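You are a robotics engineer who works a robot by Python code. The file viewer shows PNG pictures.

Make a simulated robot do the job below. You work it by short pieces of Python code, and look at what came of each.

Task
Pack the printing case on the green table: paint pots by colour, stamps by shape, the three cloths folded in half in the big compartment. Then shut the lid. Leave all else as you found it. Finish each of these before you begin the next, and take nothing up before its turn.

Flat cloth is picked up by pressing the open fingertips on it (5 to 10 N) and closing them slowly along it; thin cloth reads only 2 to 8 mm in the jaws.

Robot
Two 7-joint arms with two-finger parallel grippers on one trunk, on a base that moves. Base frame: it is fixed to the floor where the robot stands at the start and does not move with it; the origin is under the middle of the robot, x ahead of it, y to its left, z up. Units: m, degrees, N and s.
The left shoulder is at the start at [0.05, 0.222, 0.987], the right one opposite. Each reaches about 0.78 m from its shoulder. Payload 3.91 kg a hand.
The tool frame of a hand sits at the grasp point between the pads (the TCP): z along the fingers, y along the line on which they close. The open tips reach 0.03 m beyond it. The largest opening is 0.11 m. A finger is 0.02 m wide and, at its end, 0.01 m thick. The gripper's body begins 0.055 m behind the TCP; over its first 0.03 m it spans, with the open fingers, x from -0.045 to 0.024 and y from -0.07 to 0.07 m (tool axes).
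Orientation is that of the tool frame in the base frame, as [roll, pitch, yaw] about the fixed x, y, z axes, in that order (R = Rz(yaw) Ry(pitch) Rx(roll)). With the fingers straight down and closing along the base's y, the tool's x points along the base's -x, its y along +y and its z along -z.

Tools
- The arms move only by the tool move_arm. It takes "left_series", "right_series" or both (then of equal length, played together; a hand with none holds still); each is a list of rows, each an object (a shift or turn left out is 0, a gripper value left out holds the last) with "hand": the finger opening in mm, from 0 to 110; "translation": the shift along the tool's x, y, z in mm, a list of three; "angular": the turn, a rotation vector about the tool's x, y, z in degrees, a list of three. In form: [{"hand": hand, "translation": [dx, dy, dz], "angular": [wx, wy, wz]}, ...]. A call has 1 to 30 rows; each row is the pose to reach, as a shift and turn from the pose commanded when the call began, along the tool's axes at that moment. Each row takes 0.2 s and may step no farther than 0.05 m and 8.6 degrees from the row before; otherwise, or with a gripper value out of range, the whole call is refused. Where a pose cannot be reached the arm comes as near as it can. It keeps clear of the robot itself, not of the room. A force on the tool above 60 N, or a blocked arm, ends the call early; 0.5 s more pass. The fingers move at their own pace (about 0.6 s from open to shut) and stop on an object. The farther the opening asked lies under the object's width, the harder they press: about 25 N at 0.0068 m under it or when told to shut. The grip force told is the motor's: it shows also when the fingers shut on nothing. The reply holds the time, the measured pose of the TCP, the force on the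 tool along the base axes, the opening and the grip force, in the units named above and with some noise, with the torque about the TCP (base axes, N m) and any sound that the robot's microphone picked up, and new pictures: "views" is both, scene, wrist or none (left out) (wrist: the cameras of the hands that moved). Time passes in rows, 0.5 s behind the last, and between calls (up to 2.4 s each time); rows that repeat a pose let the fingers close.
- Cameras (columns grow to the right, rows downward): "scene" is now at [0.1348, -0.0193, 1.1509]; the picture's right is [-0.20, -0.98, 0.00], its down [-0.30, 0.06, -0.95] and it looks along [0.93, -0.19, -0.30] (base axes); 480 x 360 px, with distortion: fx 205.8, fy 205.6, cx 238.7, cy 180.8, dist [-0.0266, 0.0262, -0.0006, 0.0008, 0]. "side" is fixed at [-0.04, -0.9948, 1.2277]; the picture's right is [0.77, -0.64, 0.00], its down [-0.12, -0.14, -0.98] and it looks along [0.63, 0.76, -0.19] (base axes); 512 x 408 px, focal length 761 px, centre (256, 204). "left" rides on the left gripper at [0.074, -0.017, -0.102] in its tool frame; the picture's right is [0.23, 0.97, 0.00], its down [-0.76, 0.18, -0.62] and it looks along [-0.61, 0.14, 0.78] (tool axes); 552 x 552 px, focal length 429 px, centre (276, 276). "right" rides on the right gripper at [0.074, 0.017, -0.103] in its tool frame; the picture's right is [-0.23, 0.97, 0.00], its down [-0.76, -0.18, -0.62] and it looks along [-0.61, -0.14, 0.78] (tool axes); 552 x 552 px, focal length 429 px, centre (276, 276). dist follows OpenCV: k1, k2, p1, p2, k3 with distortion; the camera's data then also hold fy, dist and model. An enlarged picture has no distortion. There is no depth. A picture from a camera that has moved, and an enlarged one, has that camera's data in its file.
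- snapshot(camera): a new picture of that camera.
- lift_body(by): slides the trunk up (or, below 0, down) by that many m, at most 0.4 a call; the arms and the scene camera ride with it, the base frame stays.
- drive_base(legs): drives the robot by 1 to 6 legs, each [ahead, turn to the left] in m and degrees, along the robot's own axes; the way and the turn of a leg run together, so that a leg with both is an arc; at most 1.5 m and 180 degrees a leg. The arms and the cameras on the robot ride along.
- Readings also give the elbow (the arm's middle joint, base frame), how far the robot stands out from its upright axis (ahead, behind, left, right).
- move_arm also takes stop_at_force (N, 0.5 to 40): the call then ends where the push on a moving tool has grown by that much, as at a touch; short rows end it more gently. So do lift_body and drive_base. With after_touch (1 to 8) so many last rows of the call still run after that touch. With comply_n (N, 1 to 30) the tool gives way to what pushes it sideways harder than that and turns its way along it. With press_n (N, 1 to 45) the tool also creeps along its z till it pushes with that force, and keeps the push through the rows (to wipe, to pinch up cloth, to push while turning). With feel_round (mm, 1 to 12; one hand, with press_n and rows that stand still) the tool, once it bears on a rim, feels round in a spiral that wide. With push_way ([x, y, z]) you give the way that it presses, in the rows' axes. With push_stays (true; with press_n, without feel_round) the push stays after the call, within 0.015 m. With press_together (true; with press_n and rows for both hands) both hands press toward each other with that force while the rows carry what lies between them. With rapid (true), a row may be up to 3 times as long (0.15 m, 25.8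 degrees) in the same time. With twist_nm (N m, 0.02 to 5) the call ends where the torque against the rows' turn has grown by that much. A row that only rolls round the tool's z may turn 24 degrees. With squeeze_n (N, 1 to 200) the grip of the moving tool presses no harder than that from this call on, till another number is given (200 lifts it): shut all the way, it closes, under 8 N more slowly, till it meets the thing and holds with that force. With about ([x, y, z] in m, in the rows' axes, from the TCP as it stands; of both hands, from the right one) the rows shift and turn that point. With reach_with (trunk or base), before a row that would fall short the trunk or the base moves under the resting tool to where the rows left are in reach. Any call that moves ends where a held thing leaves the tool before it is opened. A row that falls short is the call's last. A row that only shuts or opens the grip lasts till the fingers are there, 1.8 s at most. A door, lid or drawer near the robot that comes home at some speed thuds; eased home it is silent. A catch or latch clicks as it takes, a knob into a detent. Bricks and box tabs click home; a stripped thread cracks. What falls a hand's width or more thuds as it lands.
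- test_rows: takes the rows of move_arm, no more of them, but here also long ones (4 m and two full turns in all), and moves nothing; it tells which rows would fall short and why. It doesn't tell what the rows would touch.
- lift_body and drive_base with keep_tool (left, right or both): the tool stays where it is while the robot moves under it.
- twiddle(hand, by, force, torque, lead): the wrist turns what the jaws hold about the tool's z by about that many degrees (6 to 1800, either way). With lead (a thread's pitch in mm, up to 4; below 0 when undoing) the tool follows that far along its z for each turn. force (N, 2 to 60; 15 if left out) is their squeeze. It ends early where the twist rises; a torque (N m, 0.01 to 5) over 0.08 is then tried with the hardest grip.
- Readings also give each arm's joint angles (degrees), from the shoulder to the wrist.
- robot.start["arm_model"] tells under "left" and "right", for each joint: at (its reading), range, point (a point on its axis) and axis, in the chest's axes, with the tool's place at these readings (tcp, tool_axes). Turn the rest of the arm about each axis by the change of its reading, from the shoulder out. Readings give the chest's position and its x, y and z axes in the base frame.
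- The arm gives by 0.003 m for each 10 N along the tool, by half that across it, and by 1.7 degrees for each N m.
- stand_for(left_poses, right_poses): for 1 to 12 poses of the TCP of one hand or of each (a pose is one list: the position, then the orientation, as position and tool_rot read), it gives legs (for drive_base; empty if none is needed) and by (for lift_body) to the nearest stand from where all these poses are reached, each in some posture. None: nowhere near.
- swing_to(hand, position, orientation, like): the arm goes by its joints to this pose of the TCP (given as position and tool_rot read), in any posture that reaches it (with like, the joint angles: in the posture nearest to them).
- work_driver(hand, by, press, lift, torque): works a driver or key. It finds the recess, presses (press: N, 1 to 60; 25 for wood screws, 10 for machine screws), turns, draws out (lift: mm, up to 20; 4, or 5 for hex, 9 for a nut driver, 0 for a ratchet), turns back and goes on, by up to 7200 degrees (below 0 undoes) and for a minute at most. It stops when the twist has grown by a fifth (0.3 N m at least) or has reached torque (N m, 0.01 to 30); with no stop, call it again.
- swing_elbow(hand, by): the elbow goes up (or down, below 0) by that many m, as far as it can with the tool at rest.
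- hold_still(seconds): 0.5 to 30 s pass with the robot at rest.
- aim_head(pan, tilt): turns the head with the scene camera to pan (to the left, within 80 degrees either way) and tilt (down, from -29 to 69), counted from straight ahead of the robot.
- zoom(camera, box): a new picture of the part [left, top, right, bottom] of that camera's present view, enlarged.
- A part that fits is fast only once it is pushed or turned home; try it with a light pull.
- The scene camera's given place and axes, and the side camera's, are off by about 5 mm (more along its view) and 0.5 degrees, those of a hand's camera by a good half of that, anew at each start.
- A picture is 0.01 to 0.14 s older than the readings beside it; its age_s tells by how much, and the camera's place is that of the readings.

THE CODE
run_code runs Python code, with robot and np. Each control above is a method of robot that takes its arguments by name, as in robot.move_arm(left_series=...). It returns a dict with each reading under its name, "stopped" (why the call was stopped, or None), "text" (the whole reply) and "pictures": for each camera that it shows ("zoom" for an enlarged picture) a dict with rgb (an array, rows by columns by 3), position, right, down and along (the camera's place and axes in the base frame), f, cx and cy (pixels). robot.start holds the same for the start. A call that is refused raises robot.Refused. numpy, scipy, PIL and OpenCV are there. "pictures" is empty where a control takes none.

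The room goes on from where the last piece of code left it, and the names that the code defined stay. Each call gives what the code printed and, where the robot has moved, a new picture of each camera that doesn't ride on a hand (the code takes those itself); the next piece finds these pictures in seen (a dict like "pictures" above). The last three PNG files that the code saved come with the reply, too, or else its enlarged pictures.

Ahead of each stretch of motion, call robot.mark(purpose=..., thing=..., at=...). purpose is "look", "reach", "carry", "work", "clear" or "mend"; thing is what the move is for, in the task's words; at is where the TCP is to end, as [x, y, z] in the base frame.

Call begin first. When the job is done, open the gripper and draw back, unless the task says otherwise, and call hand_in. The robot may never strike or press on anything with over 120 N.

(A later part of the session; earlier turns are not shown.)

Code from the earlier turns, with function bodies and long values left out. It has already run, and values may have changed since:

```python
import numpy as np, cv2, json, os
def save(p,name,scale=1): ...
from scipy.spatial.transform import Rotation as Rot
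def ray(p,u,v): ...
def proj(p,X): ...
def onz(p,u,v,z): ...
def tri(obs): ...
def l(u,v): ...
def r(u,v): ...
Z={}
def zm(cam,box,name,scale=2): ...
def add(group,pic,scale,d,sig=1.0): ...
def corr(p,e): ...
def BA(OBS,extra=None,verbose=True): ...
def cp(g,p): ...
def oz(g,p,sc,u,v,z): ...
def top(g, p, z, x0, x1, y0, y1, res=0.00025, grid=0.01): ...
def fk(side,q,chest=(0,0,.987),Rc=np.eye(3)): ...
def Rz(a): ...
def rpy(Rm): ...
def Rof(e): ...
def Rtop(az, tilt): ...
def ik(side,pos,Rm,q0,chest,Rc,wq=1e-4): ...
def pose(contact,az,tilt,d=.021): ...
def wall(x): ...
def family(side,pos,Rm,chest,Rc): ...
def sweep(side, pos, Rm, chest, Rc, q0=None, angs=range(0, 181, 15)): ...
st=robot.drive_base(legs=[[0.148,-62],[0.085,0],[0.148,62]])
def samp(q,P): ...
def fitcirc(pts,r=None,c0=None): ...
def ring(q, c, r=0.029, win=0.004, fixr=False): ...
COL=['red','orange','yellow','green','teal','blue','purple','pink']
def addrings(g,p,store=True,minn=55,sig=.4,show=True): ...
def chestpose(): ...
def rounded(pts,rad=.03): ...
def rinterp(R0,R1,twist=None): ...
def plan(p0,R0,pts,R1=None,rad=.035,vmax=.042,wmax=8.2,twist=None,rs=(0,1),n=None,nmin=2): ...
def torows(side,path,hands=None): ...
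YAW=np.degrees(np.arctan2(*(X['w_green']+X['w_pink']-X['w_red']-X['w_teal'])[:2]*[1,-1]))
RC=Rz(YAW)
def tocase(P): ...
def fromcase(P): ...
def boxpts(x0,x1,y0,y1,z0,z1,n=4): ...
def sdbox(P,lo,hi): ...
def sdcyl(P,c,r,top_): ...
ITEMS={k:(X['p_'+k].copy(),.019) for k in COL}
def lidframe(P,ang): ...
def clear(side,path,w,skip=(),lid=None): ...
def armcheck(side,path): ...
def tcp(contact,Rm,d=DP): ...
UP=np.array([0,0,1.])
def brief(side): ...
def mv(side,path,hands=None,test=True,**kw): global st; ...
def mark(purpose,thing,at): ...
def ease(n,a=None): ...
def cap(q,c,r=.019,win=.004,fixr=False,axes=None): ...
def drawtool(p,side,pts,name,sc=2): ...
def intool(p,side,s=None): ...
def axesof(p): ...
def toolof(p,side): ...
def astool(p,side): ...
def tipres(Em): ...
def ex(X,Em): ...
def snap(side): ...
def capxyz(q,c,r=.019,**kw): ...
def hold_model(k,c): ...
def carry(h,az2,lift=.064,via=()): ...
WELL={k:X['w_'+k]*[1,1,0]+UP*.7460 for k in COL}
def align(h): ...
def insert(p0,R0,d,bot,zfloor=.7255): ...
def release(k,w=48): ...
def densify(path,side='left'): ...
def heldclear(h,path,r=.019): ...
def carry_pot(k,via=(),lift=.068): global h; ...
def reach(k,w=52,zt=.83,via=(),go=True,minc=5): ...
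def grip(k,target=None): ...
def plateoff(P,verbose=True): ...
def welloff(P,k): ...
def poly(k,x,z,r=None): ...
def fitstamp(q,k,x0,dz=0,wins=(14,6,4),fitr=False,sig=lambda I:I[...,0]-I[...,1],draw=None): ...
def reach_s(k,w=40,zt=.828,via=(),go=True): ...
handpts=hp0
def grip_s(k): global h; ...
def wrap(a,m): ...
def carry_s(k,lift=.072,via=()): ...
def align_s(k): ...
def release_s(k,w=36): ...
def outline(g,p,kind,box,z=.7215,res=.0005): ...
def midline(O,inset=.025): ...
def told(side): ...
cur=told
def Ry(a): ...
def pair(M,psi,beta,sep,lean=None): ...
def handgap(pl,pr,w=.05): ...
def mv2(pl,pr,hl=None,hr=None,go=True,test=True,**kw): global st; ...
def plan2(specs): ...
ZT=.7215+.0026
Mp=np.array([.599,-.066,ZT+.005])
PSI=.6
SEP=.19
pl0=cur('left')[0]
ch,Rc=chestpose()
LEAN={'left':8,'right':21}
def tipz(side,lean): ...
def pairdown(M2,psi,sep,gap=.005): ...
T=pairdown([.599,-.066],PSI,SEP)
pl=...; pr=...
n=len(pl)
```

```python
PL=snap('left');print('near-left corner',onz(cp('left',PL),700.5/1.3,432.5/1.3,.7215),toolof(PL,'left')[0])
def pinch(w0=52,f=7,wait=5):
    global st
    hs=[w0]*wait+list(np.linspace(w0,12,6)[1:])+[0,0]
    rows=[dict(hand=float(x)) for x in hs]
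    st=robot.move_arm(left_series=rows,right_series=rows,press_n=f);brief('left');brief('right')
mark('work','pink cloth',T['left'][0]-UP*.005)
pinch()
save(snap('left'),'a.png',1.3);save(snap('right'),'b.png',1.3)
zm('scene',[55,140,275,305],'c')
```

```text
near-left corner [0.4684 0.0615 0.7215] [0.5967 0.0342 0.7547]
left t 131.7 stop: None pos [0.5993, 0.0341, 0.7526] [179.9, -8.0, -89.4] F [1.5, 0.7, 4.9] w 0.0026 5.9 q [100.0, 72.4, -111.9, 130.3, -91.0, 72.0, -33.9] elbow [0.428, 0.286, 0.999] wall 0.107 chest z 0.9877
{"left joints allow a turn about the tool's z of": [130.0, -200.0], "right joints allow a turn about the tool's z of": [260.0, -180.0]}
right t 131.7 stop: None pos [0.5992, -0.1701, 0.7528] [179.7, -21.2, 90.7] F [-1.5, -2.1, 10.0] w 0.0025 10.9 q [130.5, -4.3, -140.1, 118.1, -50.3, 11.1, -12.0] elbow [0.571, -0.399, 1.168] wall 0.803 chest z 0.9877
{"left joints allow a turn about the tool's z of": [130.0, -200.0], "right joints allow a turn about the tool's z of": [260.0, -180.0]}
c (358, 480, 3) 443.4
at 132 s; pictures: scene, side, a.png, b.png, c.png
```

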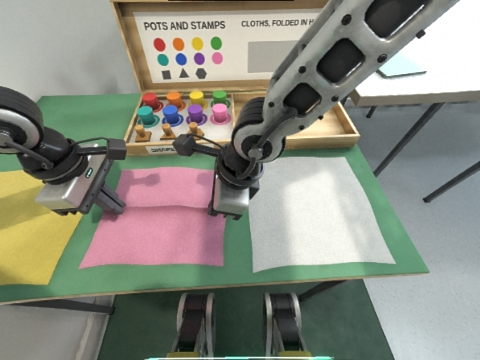

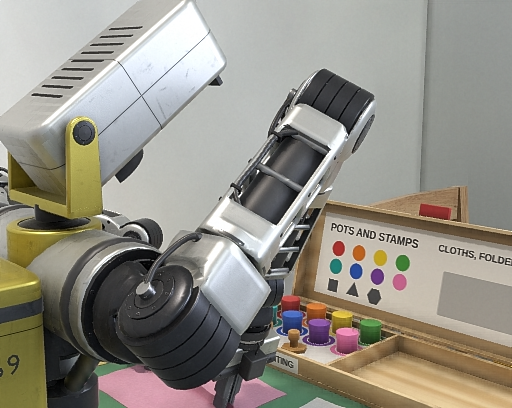

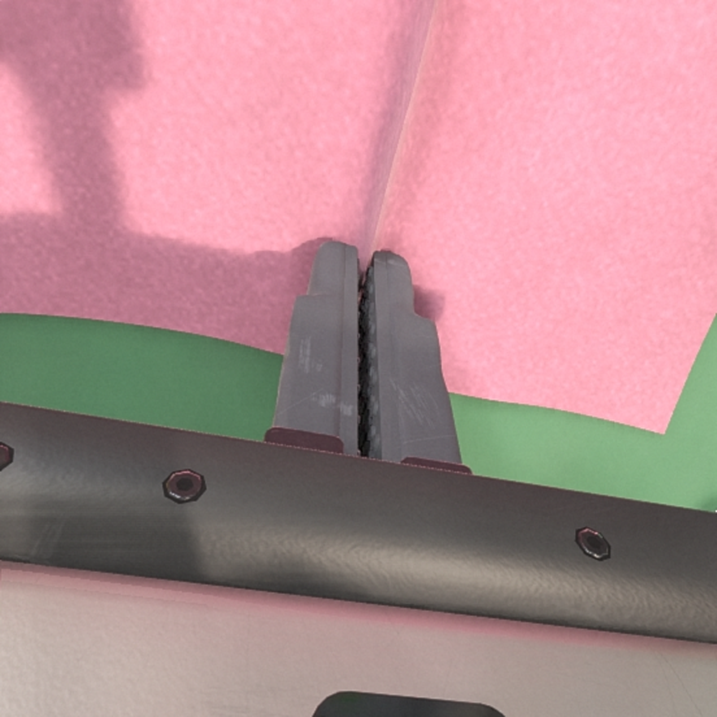

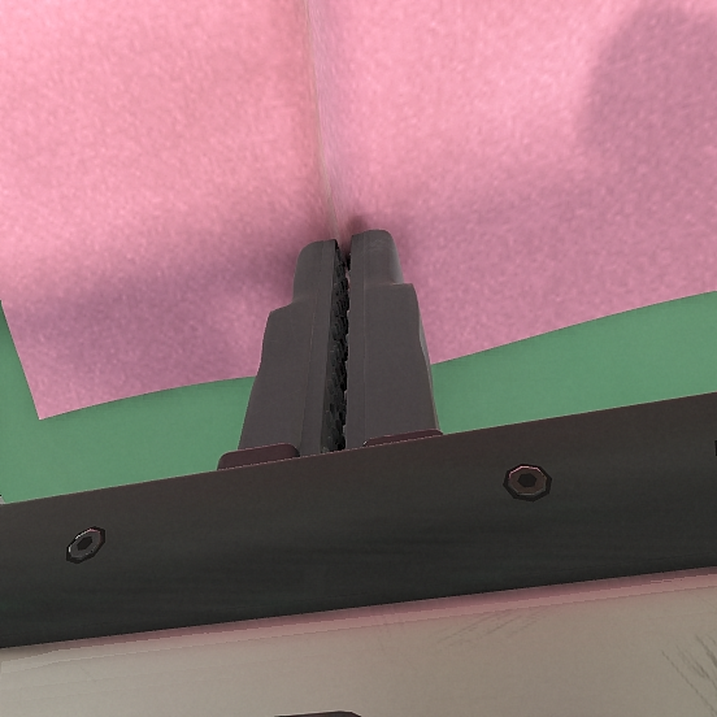

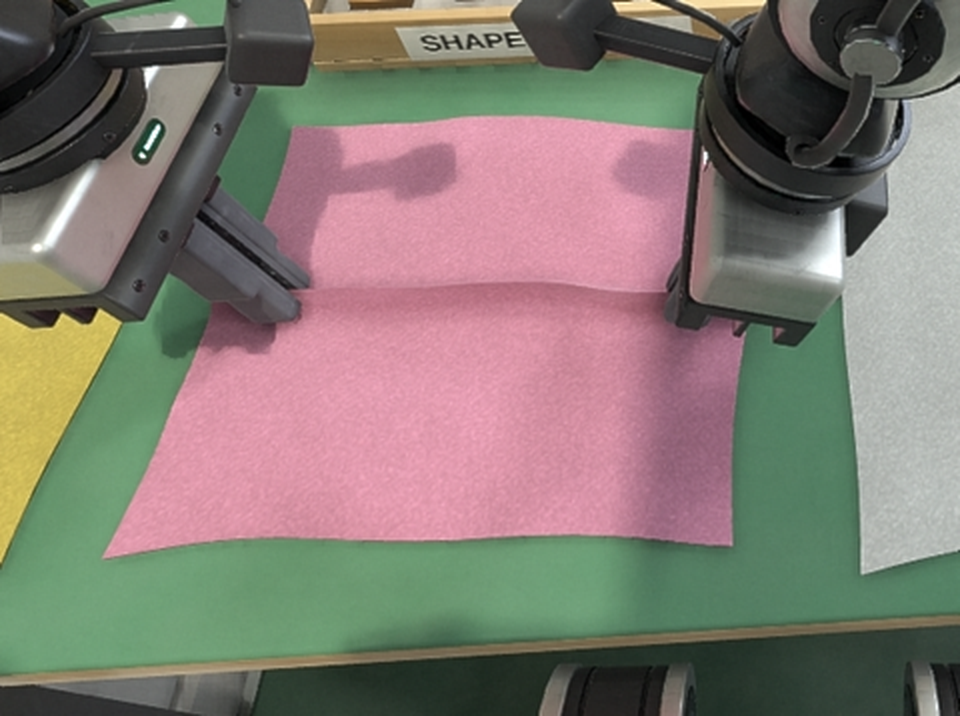

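```python
q=cp('scene',Z['c'])
for nm,u,v in(('nl',103,558),('nr',733,546),('fl',293,127),('fr',692,129),('near mid',430,540),('far mid',510,116)):print(nm,onz(q,u/2,v/2,.7215))
def carrier(psi):
    c={s:cur(s) for s in('left','right')};tips={s:c[s][0]+c[s][1][:,2]*.03 for s in c};M=(tips['left']+tips['right'])/2;Rm=Rz(psi)
    return M,{s:(Rm.T@(c[s][0]-M),Rm.T@c[s][1]) for s in c}
def Rcar(psi,beta):return Rz(psi)@Ry(-beta)
def split(cpath):
    return [[(p+Rm@REL[s][0],Rm@REL[s][1]) for p,Rm in cpath] for s in('left','right')]
def curcar():
    c={s:cur(s) for s in('left','right')};Rs=[c[s][1]@REL[s][1].T for s in c];Rm=Rot.from_matrix(Rs).mean().as_matrix()
    return np.mean([c[s][0]-Rm@REL[s][0] for s in c],0),Rm
M0,REL=carrier(PSI);print(M0)
cpth=plan(M0,Rcar(PSI,0),[M0+UP*.155],vmax=.022)
pl,pr=split(cpth);print(len(pl),armcheck('left',pl))
mark('work','pink cloth',pl[-1][0])
mv2(pl,pr,0,0)
zm('scene',[20,70,300,280],'a');zm('side',[90,250,300,408],'b',2);save(snap('left'),'c.png',1.3)
```

```text
nl [0.4857 0.061  0.7215]
nr [ 0.494  -0.189   0.7215]
fl [0.7065 0.0631 0.7215]
fr [ 0.7082 -0.154   0.7215]
near mid [ 0.4945 -0.0672  0.7215]
far mid [ 0.716  -0.0533  0.7215]
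[ 0.599  -0.065   0.7236]
9 wrist max 0.299, worst elbow-wall 0.106
left t 134.0 stop: None pos [0.5989, 0.0341, 0.904] [179.5, -8.0, -89.4] F [-0.7, 0.3, -2.7] w 0.0026 6.0 q [117.3, 71.3, -97.5, 127.0, -66.9, 93.0, -33.5] elbow [0.424, 0.283, 1.039] wall 0.110 chest z 0.9888
{"left joints allow a turn about the tool's z of": [140.0, -210.0], "right joints allow a turn about the tool's z of": [170.0, -180.0]}
right t 134.0 stop: None pos [0.6003, -0.1693, 0.9056] [179.8, -21.1, 90.6] F [-1.4, -0.4, 1.2] w 0.0025 10.6 q [141.0, 13.4, -121.2, 115.9, -39.3, 40.6, -17.4] elbow [0.531, -0.487, 1.21] wall 0.888 chest z 0.9888
{"left joints allow a turn about the tool's z of": [140.0, -210.0], "right joints allow a turn about the tool's z of": [170.0, -180.0]}
a (358, 480, 3) 348.3
b (408, 512, 3) 1856.2
at 136 s; pictures: scene, side, a.png, b.png, c.png
```

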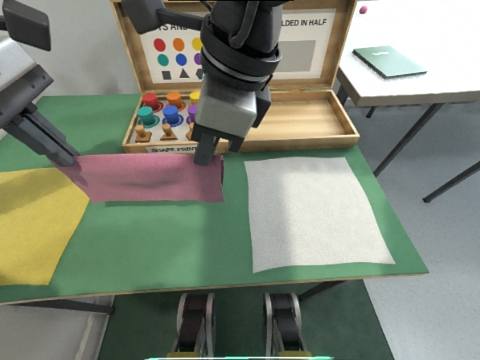

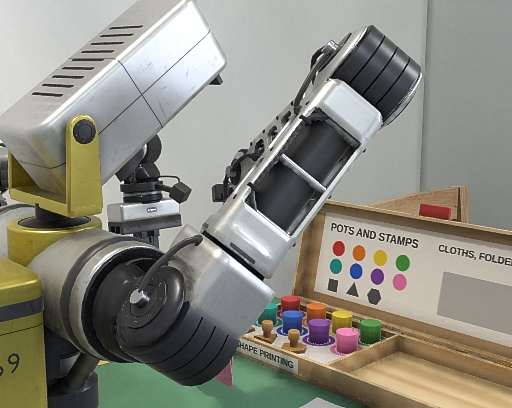

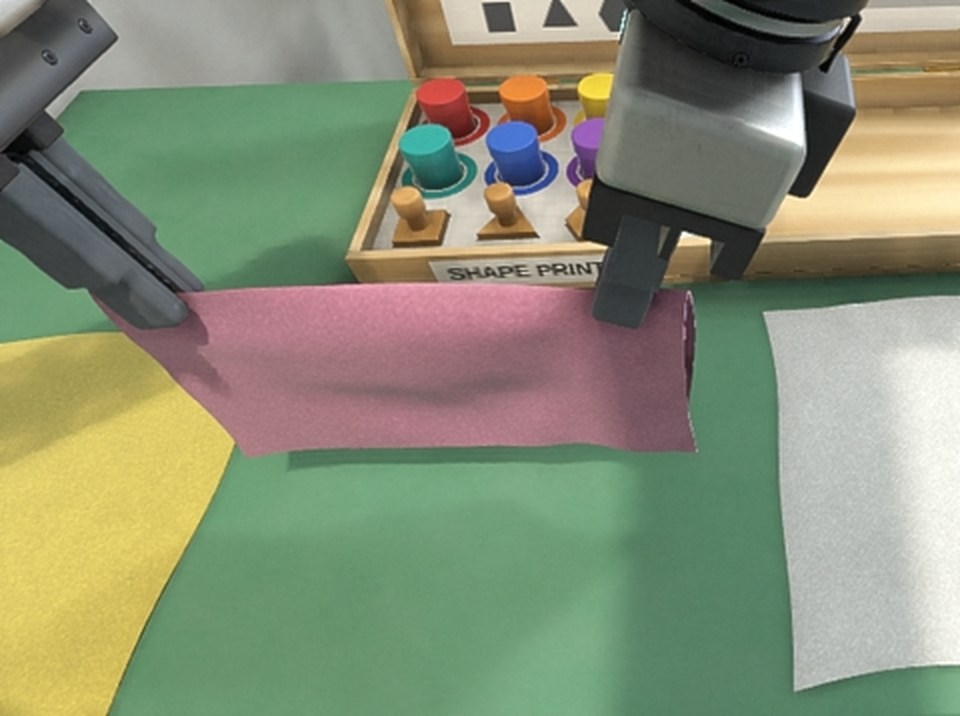

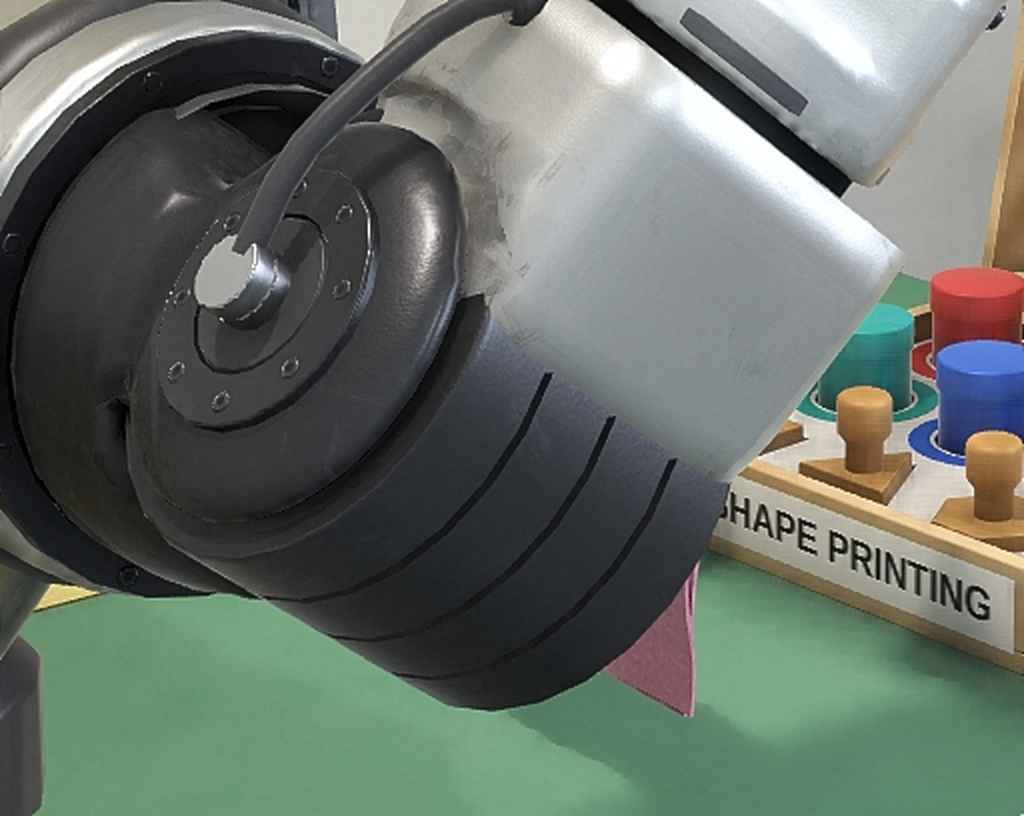

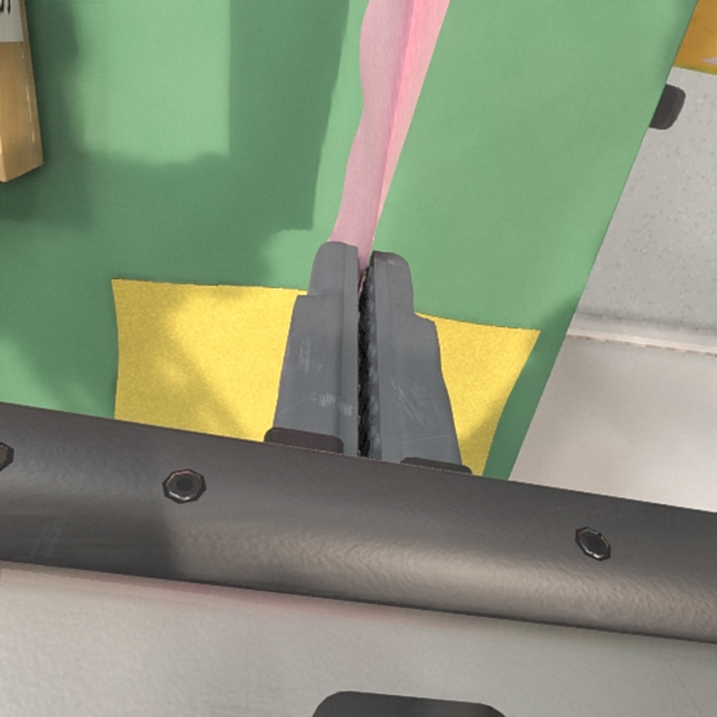

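```python
q=cp('scene',Z['a'])
def onx(q,u,v,x):
    o,dv=ray(q,u,v);return o+dv*(x-o[0])/dv[0]
print(onx(q,246/2,457/2,.601),onx(q,697/2,451/2,.601),onx(q,470/2,446/2,.603),onx(q,450/2,283/2,.603))
M0,Rc0=curcar();print(M0,rpy(Rc0))
CY=-.4145
far=fromcase([.165,CY,.150])
cpth=plan(M0,Rc0,[[.70,-.325,.893],fromcase([.10,CY,.172]),far],Rcar(YAW,32),rad=.09,vmax=.034,rs=(.1,1))
pl,pr=split(cpth);print(len(pl),armcheck('left',pl),armcheck('right',pr),clear('left',pl,.004)[:2],clear('right',pr,.004)[:2])
print(np.array([c_[0] for c_ in cpth]))
mv2(pl,pr,0,0,go=False)
```

```text
[0.601  0.0748 0.7441] [ 0.601  -0.1868  0.7577] [ 0.603  -0.0587  0.7566] [ 0.603  -0.093   0.8886]
[ 0.5993 -0.0649  0.8755] [-0.0601  0.2361  0.5491]
17 wrist max 0.547, worst elbow-wall 0.116 wrist max 0.517, worst elbow-wall 0.529 [('fing-lid', 51, 16), ('body-lid', 63, 16)] [('fing-lid', 52, 16), ('body-lid', 58, 16)]
[[ 0.6031 -0.075   0.8762]
 [ 0.6119 -0.0976  0.8777]
 [ 0.624  -0.1287  0.8798]
 [ 0.6361 -0.1601  0.8819]
 [ 0.6483 -0.1914  0.884 ]
 [ 0.6604 -0.2228  0.8861]
 [ 0.6731 -0.254   0.8882]
 [ 0.6906 -0.2827  0.8901]
 [ 0.7144 -0.3063  0.8915]
 [ 0.7436 -0.323   0.8924]
 [ 0.776  -0.3322  0.8927]
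 [ 0.8095 -0.336   0.8924]
 [ 0.843  -0.3385  0.8907]
 [ 0.8765 -0.3401  0.8871]
 [ 0.9094 -0.3402  0.8808]
 [ 0.9326 -0.3391  0.874 ]
 [ 0.9428 -0.3383  0.8705]]
at 136 s; pictures: scene, side
```

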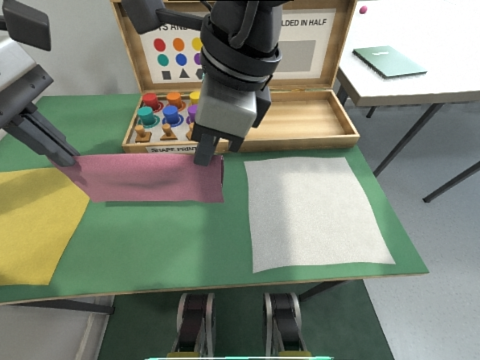

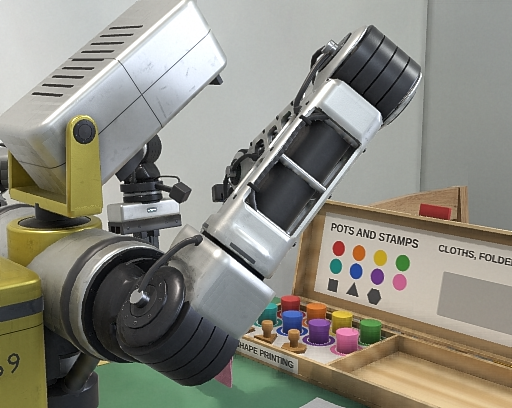

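```python
far=fromcase([.165,CY,.140])
cpth=plan(M0,Rc0,[[.70,-.325,.895],fromcase([.11,CY,.174]),far],Rcar(YAW,32),rad=.09,vmax=.034,rs=(.1,1))
pl,pr=split(cpth)
mark('carry','pink cloth',split([(fromcase([.06,CY,.014]),Rcar(YAW,32))])[0][0][0])
mv2(pl,pr,0,0)
zm('scene',[215,30,385,160],'a');zm('side',[312,240,512,408],'b',2);save(snap('right'),'c.png',1.3)
M0,Rc0=curcar();print(tocase(M0))
```

```text
left t 139.9 stop: None pos [0.9202, -0.2413, 0.8867] [-147.7, -6.6, -90.3] F [0.4, 2.4, -2.2] w 0.0026 6.0 q [103.1, -1.3, -103.4, 51.6, -94.0, 62.9, -32.7] elbow [0.618, -0.015, 1.051] wall 0.423 chest z 0.9886
{"left joints allow a turn about the tool's z of": [140.0, -200.0], "right joints allow a turn about the tool's z of": [270.0, -90.0]}
right t 139.9 stop: None pos [0.9351, -0.4433, 0.8825] [146.0, -18.0, 105.9] F [0.0, -1.3, 1.1] w 0.0025 10.9 q [108.1, 39.4, -115.5, 64.2, -56.4, 48.6, -84.7] elbow [0.573, -0.609, 1.056] wall 1.013 chest z 0.9886
{"left joints allow a turn about the tool's z of": [140.0, -200.0], "right joints allow a turn about the tool's z of": [270.0, -90.0]}
a (358, 480, 3) 562.9
b (408, 512, 3) 1849.0
[ 0.1648 -0.4146  0.1394]
at 140 s; pictures: scene, side, a.png, b.png, c.png
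```

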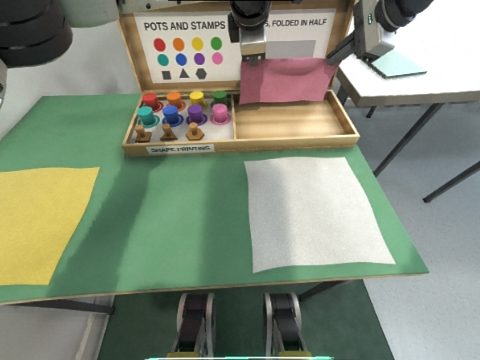

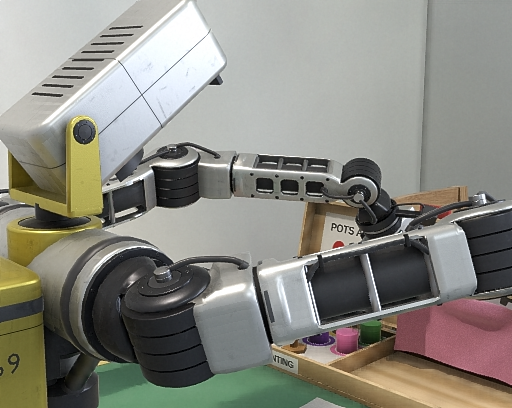

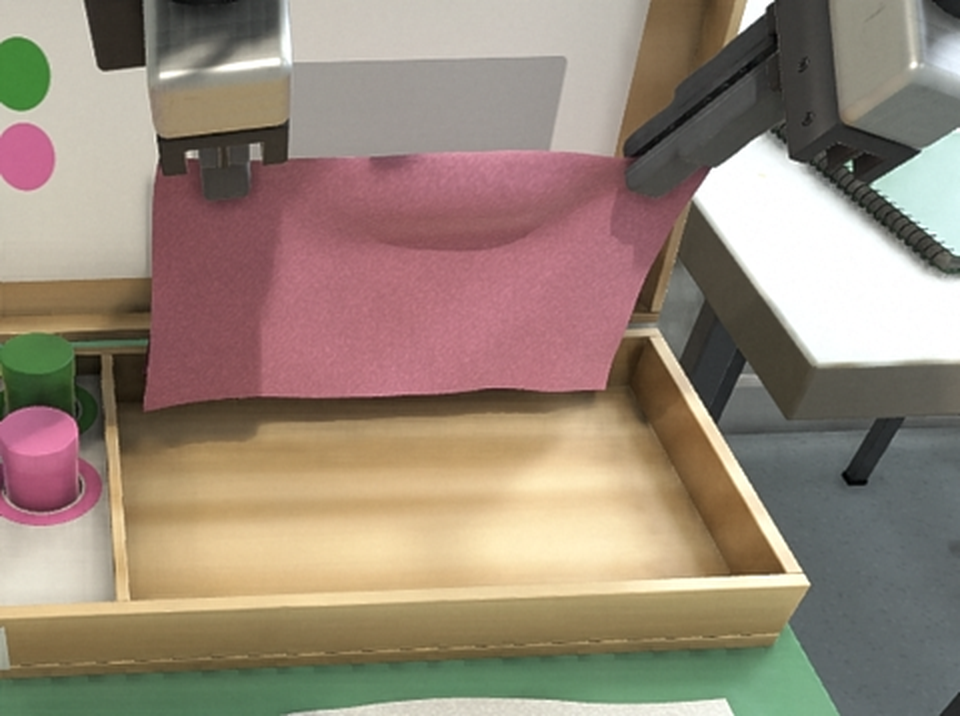

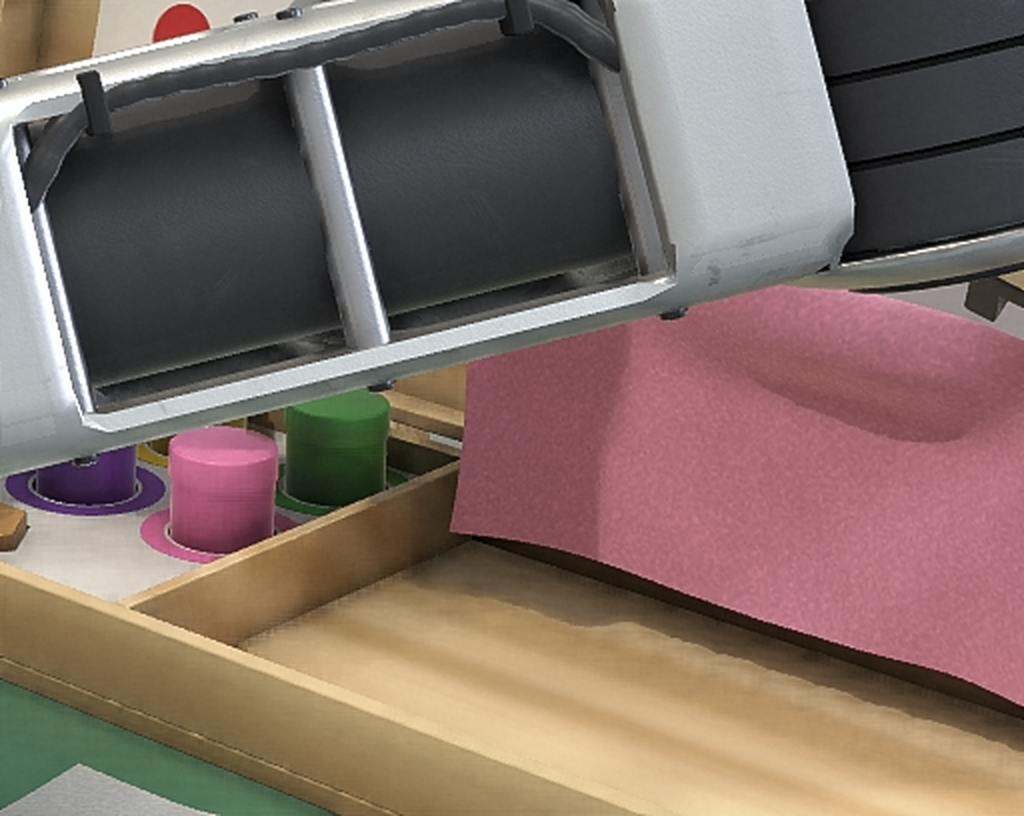

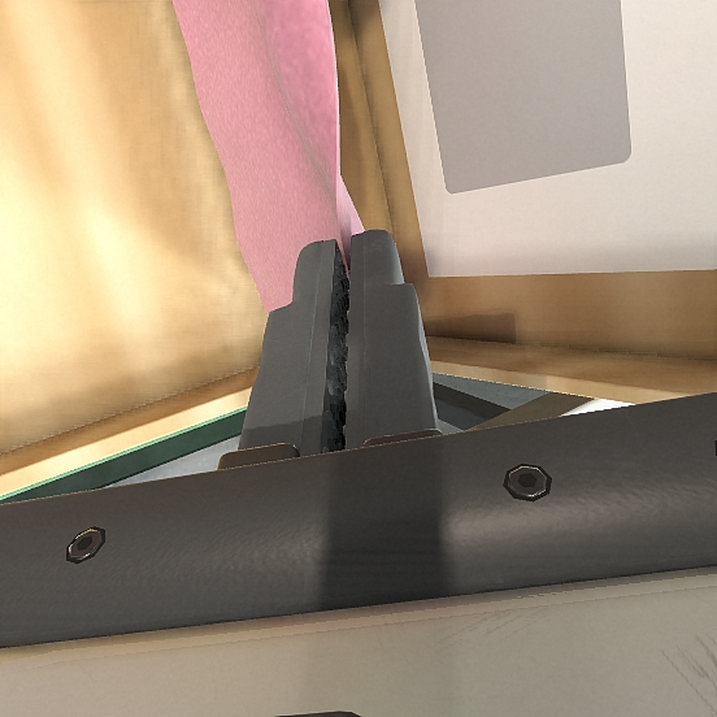

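```python
qa=cp('scene',Z['a']);qb=cp('side',Z['b'])
Pc,e_=tri([(qa,144.5/2,411/2),(qb,450/2,531/2)]);print('bottom left',tocase(Pc),e_)
def oncase(q,u,v,ax,val):
    o,dv=ray(q,u,v);o=tocase(o);dv=dv@RC;return o+dv*(val-o[ax])/dv[ax]
for nm,u,v in(('bl',144.5,411),('br',607,389),('bm',400,394)):print(nm,oncase(qa,u/2,v/2,0,.168),oncase(qa,u/2,v/2,0,.175))
for nm,u,v,z in(('div inner far',113,355,.037),('div inner near',130,600,.037),('right inner far',649,338,.037),('right inner near',787,574,.037),('floor fr',631,386,.007),('floor r',728,572,.007)):print(nm,oncase(qa,u/2,v/2,2,z))
```

```text
bottom left [ 0.1628 -0.285   0.027 ] [np.float64(0.1), np.float64(0.1)]
bl [ 0.168  -0.2853  0.0237] [ 0.175  -0.2857  0.019 ]
br [ 0.168  -0.533   0.0273] [ 0.175  -0.5367  0.0227]
bm [ 0.168  -0.4211  0.0286] [ 0.175  -0.4233  0.024 ]
div inner far [ 0.1998 -0.2703  0.037 ]
div inner near [ 0.0087 -0.2697  0.037 ]
right inner far [ 0.1992 -0.5625  0.037 ]
right inner near [ 0.0084 -0.5626  0.037 ]
floor fr [ 0.2009 -0.5637  0.007 ]
floor r [ 0.0442 -0.5619  0.007 ]
at 140 s; pictures: none, as the robot has not moved
```

```python
CY=-.420
def laypath(zf,x0=.170,L=.113,beta=32):
    M0,Rc0=curcar();a=np.array([x0,CY,zf+L-.002]);b=np.array([x0-.083,CY,zf+.078]);c_=np.array([x0-L+.002,CY,zf+.012])
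    pts=[a]+[(1-t)**2*a+2*t*(1-t)*b+t*t*c_ for t in np.linspace(0,1,12)[1:]]
    return plan(M0,Rc0,[fromcase(p) for p in pts],Rcar(YAW,beta),rad=.006,vmax=.016)
cpth=laypath(.007);pl,pr=split(cpth)
print(len(pl),clear('left',pl,.004)[:3],clear('right',pr,.004)[:3],clear('left',pl[-1:],.018)[:3],clear('right',pr[-1:],.018)[:3])
mv2(pl,pr,0,0)
zm('scene',[215,50,385,180],'a');zm('side',[312,250,512,408],'b',2);save(snap('left'),'c.png',1.3)
M0,Rc0=curcar();print(tocase(M0))
```

```text
13 [('fing-table', 12, 12), ('fing-case', 17, 12), ('body-case', 31, 12)] [('fing-table', 10, 12), ('fing-case', 14, 12), ('body-case', 23, 12)] [('fing-table', 8, 0), ('fing-case', 10, 0), ('body-case', 31, 0)] [('fing-table', 6, 0), ('fing-case', 7, 0), ('body-case', 23, 0)]
left t 143.4 stop: None pos [0.8162, -0.2533, 0.765] [-148.0, -6.7, -90.2] F [1.6, 0.9, -0.1] w 0.0026 6.0 q [99.5, 4.7, -114.6, 84.5, -112.4, 56.9, 2.4] elbow [0.622, 0.018, 1.031] wall 0.390 chest z 0.9897
{"left joints allow a turn about the tool's z of": [180.0, -210.0], "right joints allow a turn about the tool's z of": [250.0, -100.0]}
right t 143.4 stop: None pos [0.8288, -0.4576, 0.7644] [145.9, -18.0, 105.8] F [1.0, 1.1, 2.3] w 0.0025 10.4 q [103.3, 57.8, -122.4, 96.3, -80.6, 30.4, -66.4] elbow [0.513, -0.678, 1.019] wall 1.078 chest z 0.9897
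{"left joints allow a turn about the tool's z of": [180.0, -210.0], "right joints allow a turn about the tool's z of": [250.0, -100.0]}
a (358, 480, 3) 563.2
b (408, 512, 3) 1949.0
[ 0.0589 -0.4199  0.0198]
at 143 s; pictures: scene, side, a.png, b.png, c.png
```

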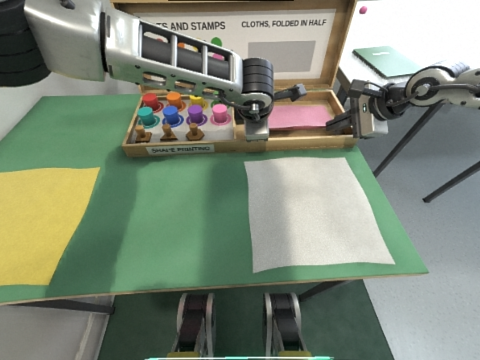

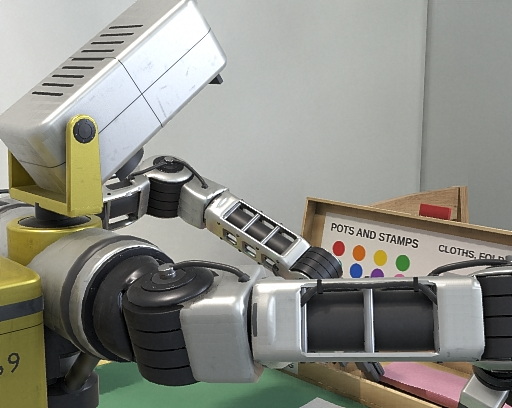

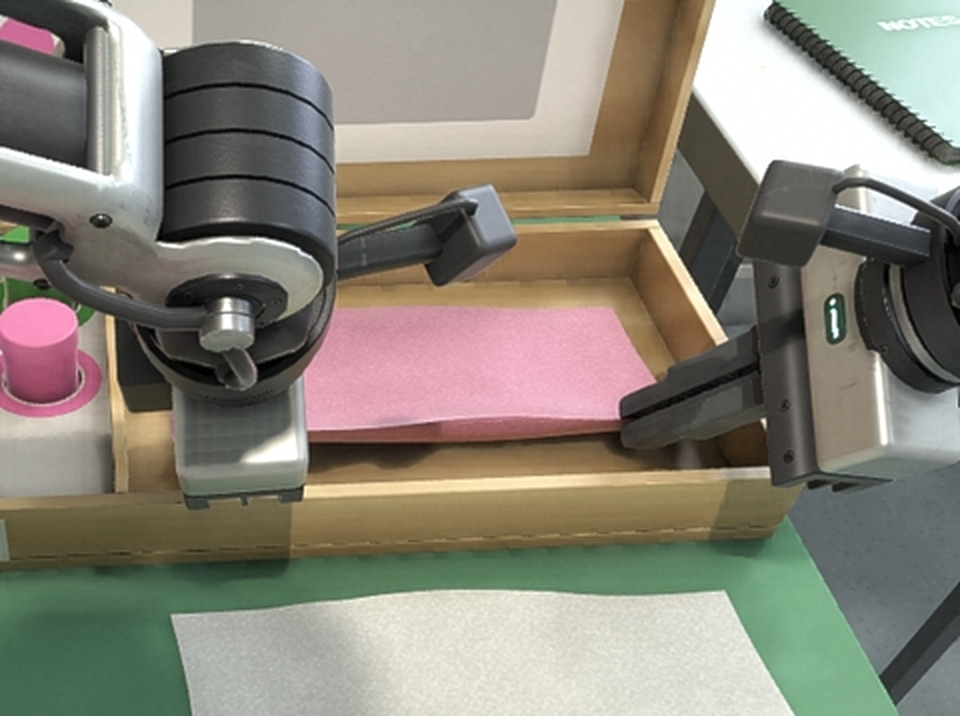

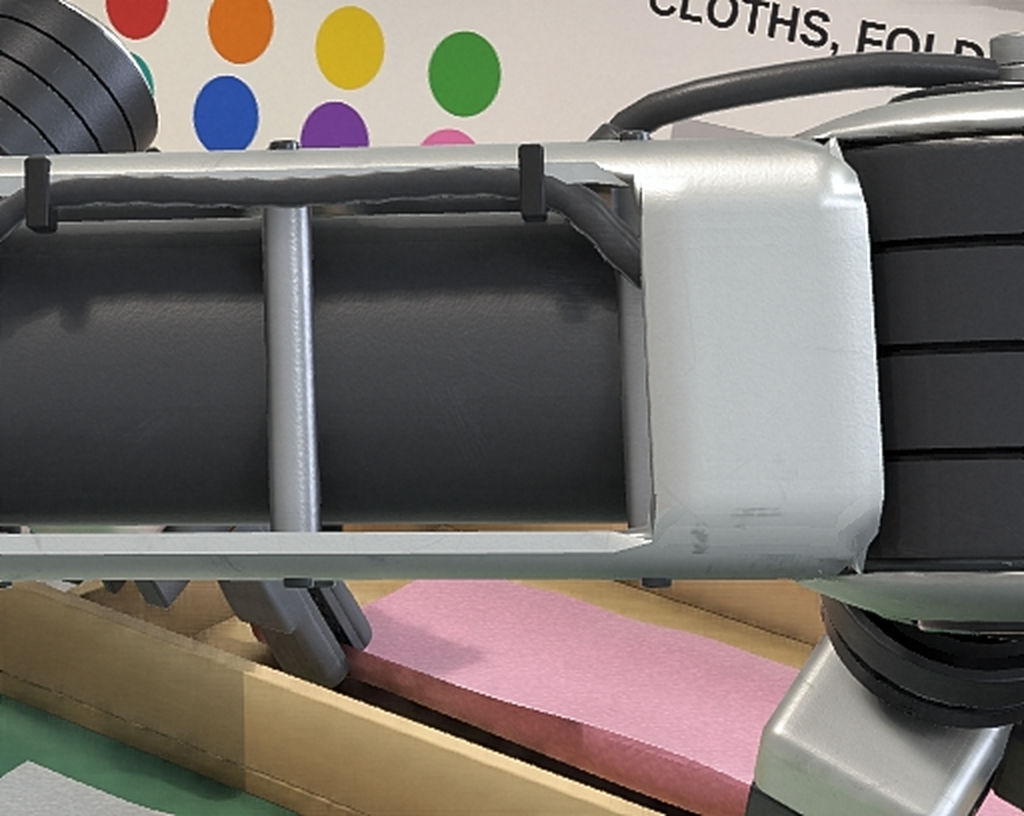

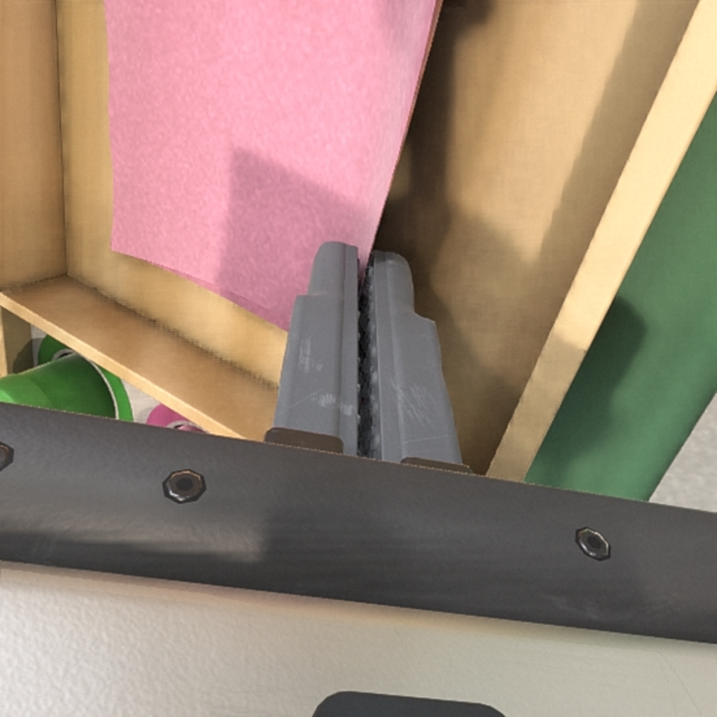

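```python
def letgo(name,dist=.06):
    M0,Rc0=curcar();dirv=RC@np.array([-np.sin(np.radians(36)),0,np.cos(np.radians(36))])
    cpth=[(M0+UP*.001,Rc0),(M0+UP*.002,Rc0)]+[(M0+dirv*s_,Rc0) for s_ in(.008,.02,.036,.052,dist)]
    pl,pr=split(cpth);print(clear('left',pl,.018)[:2],clear('right',pr,.018)[:2])
    mark('clear',name,pl[-1][0]);mv2(pl,pr,17,17)
letgo('pink cloth')
zm('scene',[215,50,385,180],'a');save(snap('right'),'b.png',1.3);save(snap('left'),'c.png',1.3)
```

```text
[('fing-case', 9, 3), ('fing-table', 10, 0)] [('fing-case', 6, 3), ('fing-table', 8, 0)]
left t 145.2 stop: None pos [0.7807, -0.2565, 0.8138] [-148.0, -6.8, -90.2] F [2.2, 2.2, -3.1] w 0.0166 0.0 q [105.8, 7.1, -110.8, 94.2, -109.5, 62.9, 6.1] elbow [0.615, 0.029, 1.064] wall 0.378 chest z 0.9896
{"left joints allow a turn about the tool's z of": [180.0, -200.0], "right joints allow a turn about the tool's z of": [230.0, -110.0]}
right t 145.2 stop: None pos [0.7938, -0.4597, 0.8119] [146.1, -17.5, 105.8] F [1.0, -0.5, 1.3] w 0.0175 0.1 q [111.6, 65.0, -122.0, 107.0, -85.1, 38.0, -60.2] elbow [0.478, -0.699, 1.032] wall 1.096 chest z 0.9896
{"left joints allow a turn about the tool's z of": [180.0, -200.0], "right joints allow a turn about the tool's z of": [230.0, -110.0]}
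a (358, 480, 3) 563.2
at 145 s; pictures: scene, side, a.png, b.png, c.png
```

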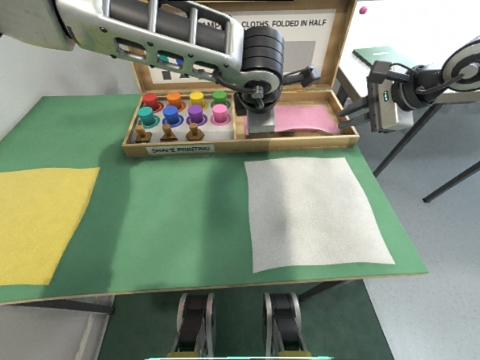

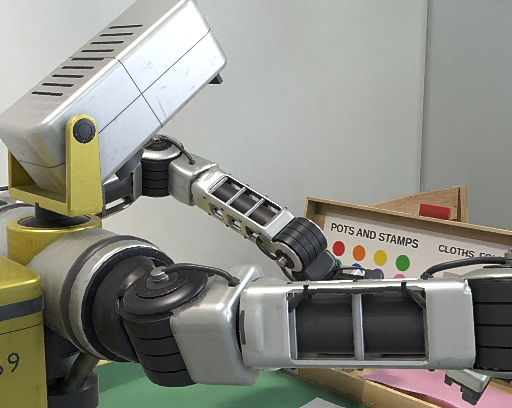

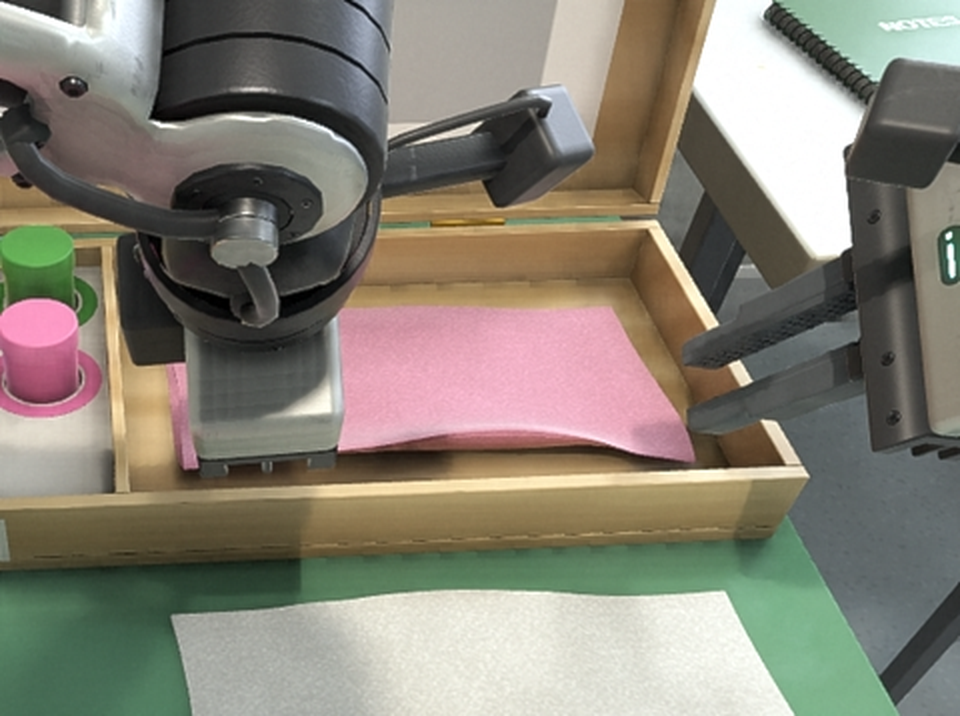

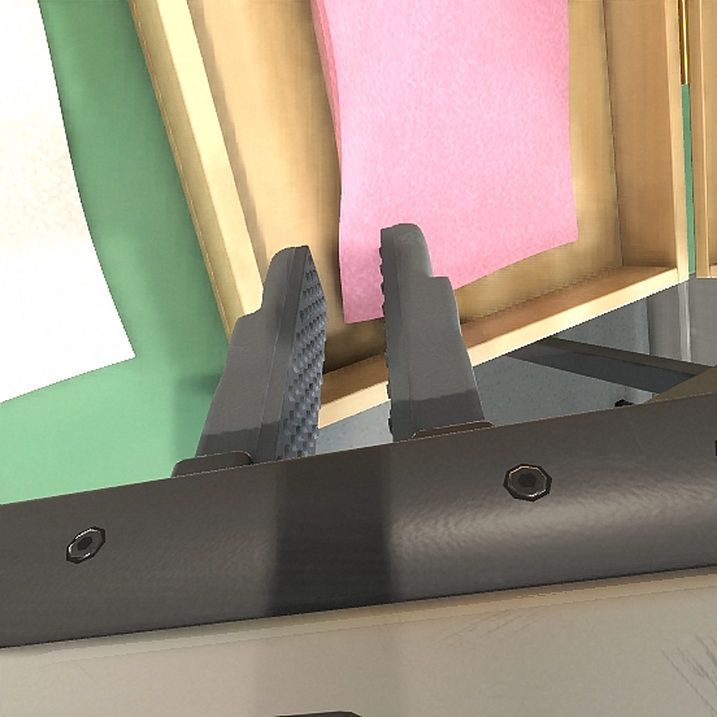

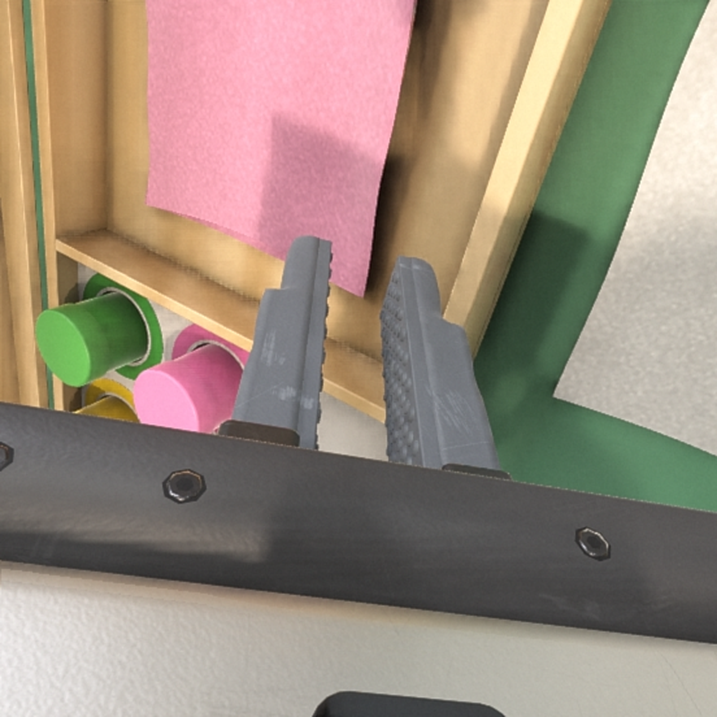

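```python
zm('side',[352,330,512,408],'b',2.5)
PR=snap('right');PL=snap('left')
qs=cp('scene',Z['a']);qr=cp('right',PR);ql=cp('left',PL)
for nm,ob in(('fold right',[(qs,695/2,461/2),(qr,344/1.3,323/1.3)]),('fold left',[(qs,184/2,470/2),(ql,364/1.3,297/1.3)]),('far right',[(qs,612/2,307/2),(qr,578/1.3,241/1.3)])):
    P_,e_=tri(ob);print(nm,tocase(P_),e_)
print('far left',oncase(ql,148/1.3,205/1.3,2,.009))
print('crease mid',oncase(qs,500/2,430/2,0,.05),oncase(qs,500/2,446/2,0,.055))
```

```text
b (408, 512, 3) 2436.3
fold right [ 0.0354 -0.5389  0.0174] [np.float64(0.0), np.float64(0.0)]
fold left [ 0.044  -0.2975  0.0163] [np.float64(0.5), np.float64(0.5)]
far right [ 0.1559 -0.5362  0.0182] [np.float64(1.0), np.float64(1.0)]
far left [ 0.1683 -0.2923  0.009 ]
crease mid [ 0.05   -0.4463  0.0283] [ 0.055  -0.4511  0.0143]
at 145 s; pictures: b.png
```

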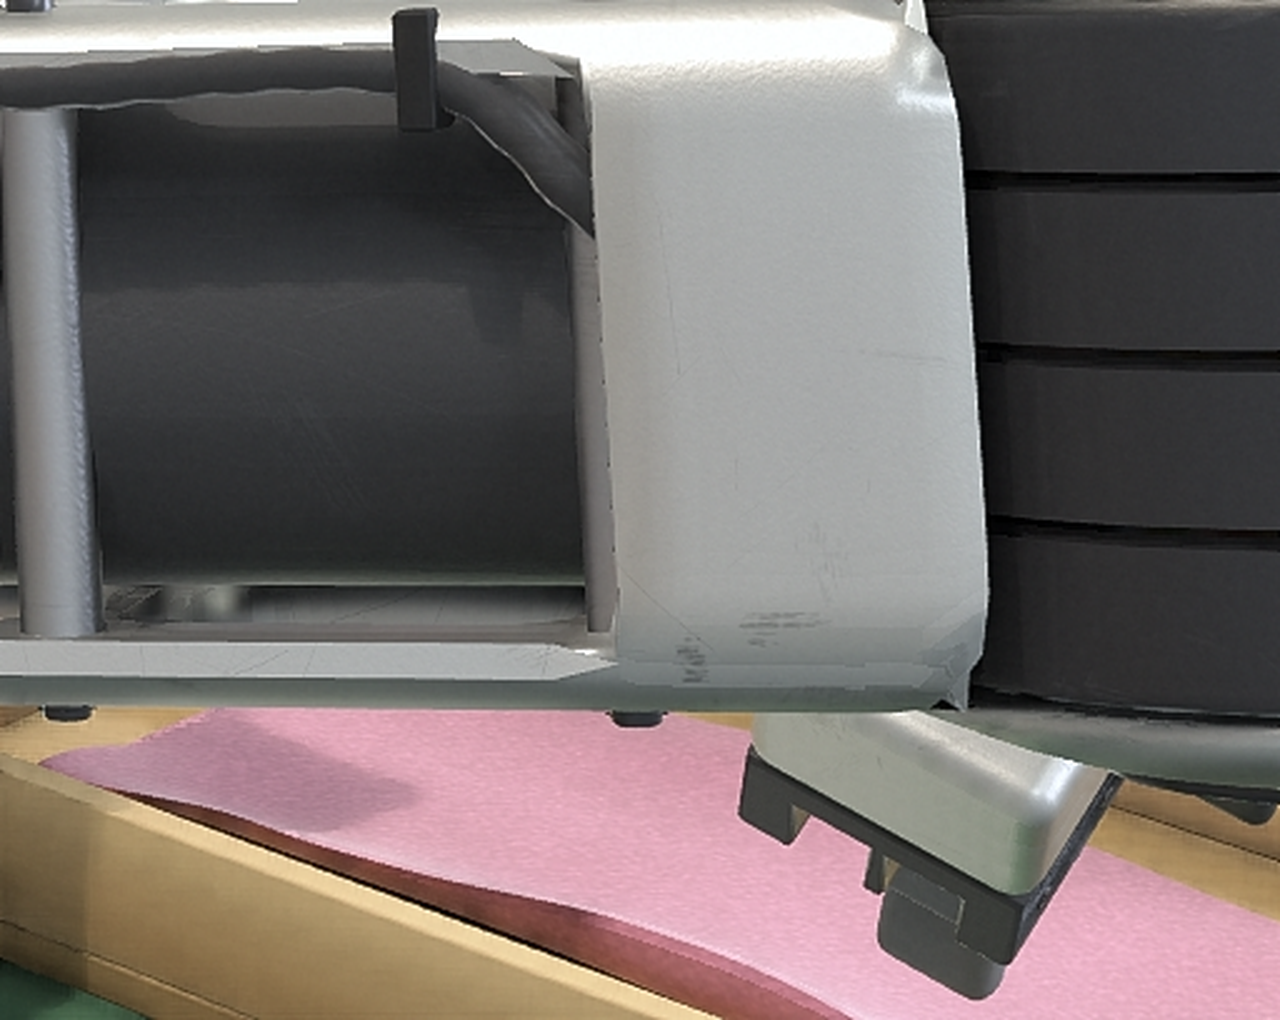

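```python
PSI=3.5;T=pairdown([.6205,-.361],PSI,SEP,gap=.005)
pl,pr=plan2({s:dict(pts=[cur(s)[0]+[-.03,0,.012],T[s][0]+[.012,0,.06],T[s][0]],R1=T[s][1],rad=.04,rs=(0,.85),vmax=.036) for s in('left','right')})
n=len(pl);print(n,armcheck('left',pl),handgap(pl,pr),clear('left',densify(pl),.035)[:3],clear('right',densify(pr,'right'),.035)[:3])
hs=list(np.linspace(17,52,n-2))+[52,52]
mark('reach','white cloth',T['left'][0])
mv2(pl,pr,hs,hs)
for s in T:print(s,(cur(s)[0]-T[s][0])*1000)
save(snap('left'),'b.png',1.2);save(snap('right'),'c.png',1.2);zm('side',[352,310,512,408],'a',2.5)
```

```text
8 wrist max 0.424, worst elbow-wall 0.355 (np.float64(0.042), 0) [('fing-table', 7, 23), ('fing-case', 17, 0), ('body-table', 86, 23)] [('fing-table', 7, 23), ('fing-case', 15, 0), ('body-table', 73, 23)]
left t 147.2 stop: None pos [0.614, -0.2608, 0.7572] [-179.6, -8.0, -86.4] F [2.4, -0.3, 0.4] w 0.0516 0.1 q [99.4, 9.3, -107.3, 108.7, -87.9, 64.4, 10.4] elbow [0.62, 0.041, 1.032] wall 0.367 chest z 0.9891
{"left joints allow a turn about the tool's z of": [180.0, -160.0], "right joints allow a turn about the tool's z of": [220.0, -120.0]}
right t 147.2 stop: None pos [0.6273, -0.4668, 0.7589] [-179.8, -21.5, 93.4] F [-0.3, 0.2, 1.1] w 0.0525 0.0 q [109.8, 77.2, -123.3, 122.9, -76.1, 62.3, -53.7] elbow [0.424, -0.724, 1.007] wall 1.117 chest z 0.9891
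{"left joints allow a turn about the tool's z of": [180.0, -160.0], "right joints allow a turn about the tool's z of": [220.0, -120.0]}
left [-0.4849  0.1143 -0.5657]
right [-0.0928  0.3304  0.5178]
a (408, 512, 3) 2436.3
at 147 s; pictures: scene, side, b.png, c.png, a.png
```

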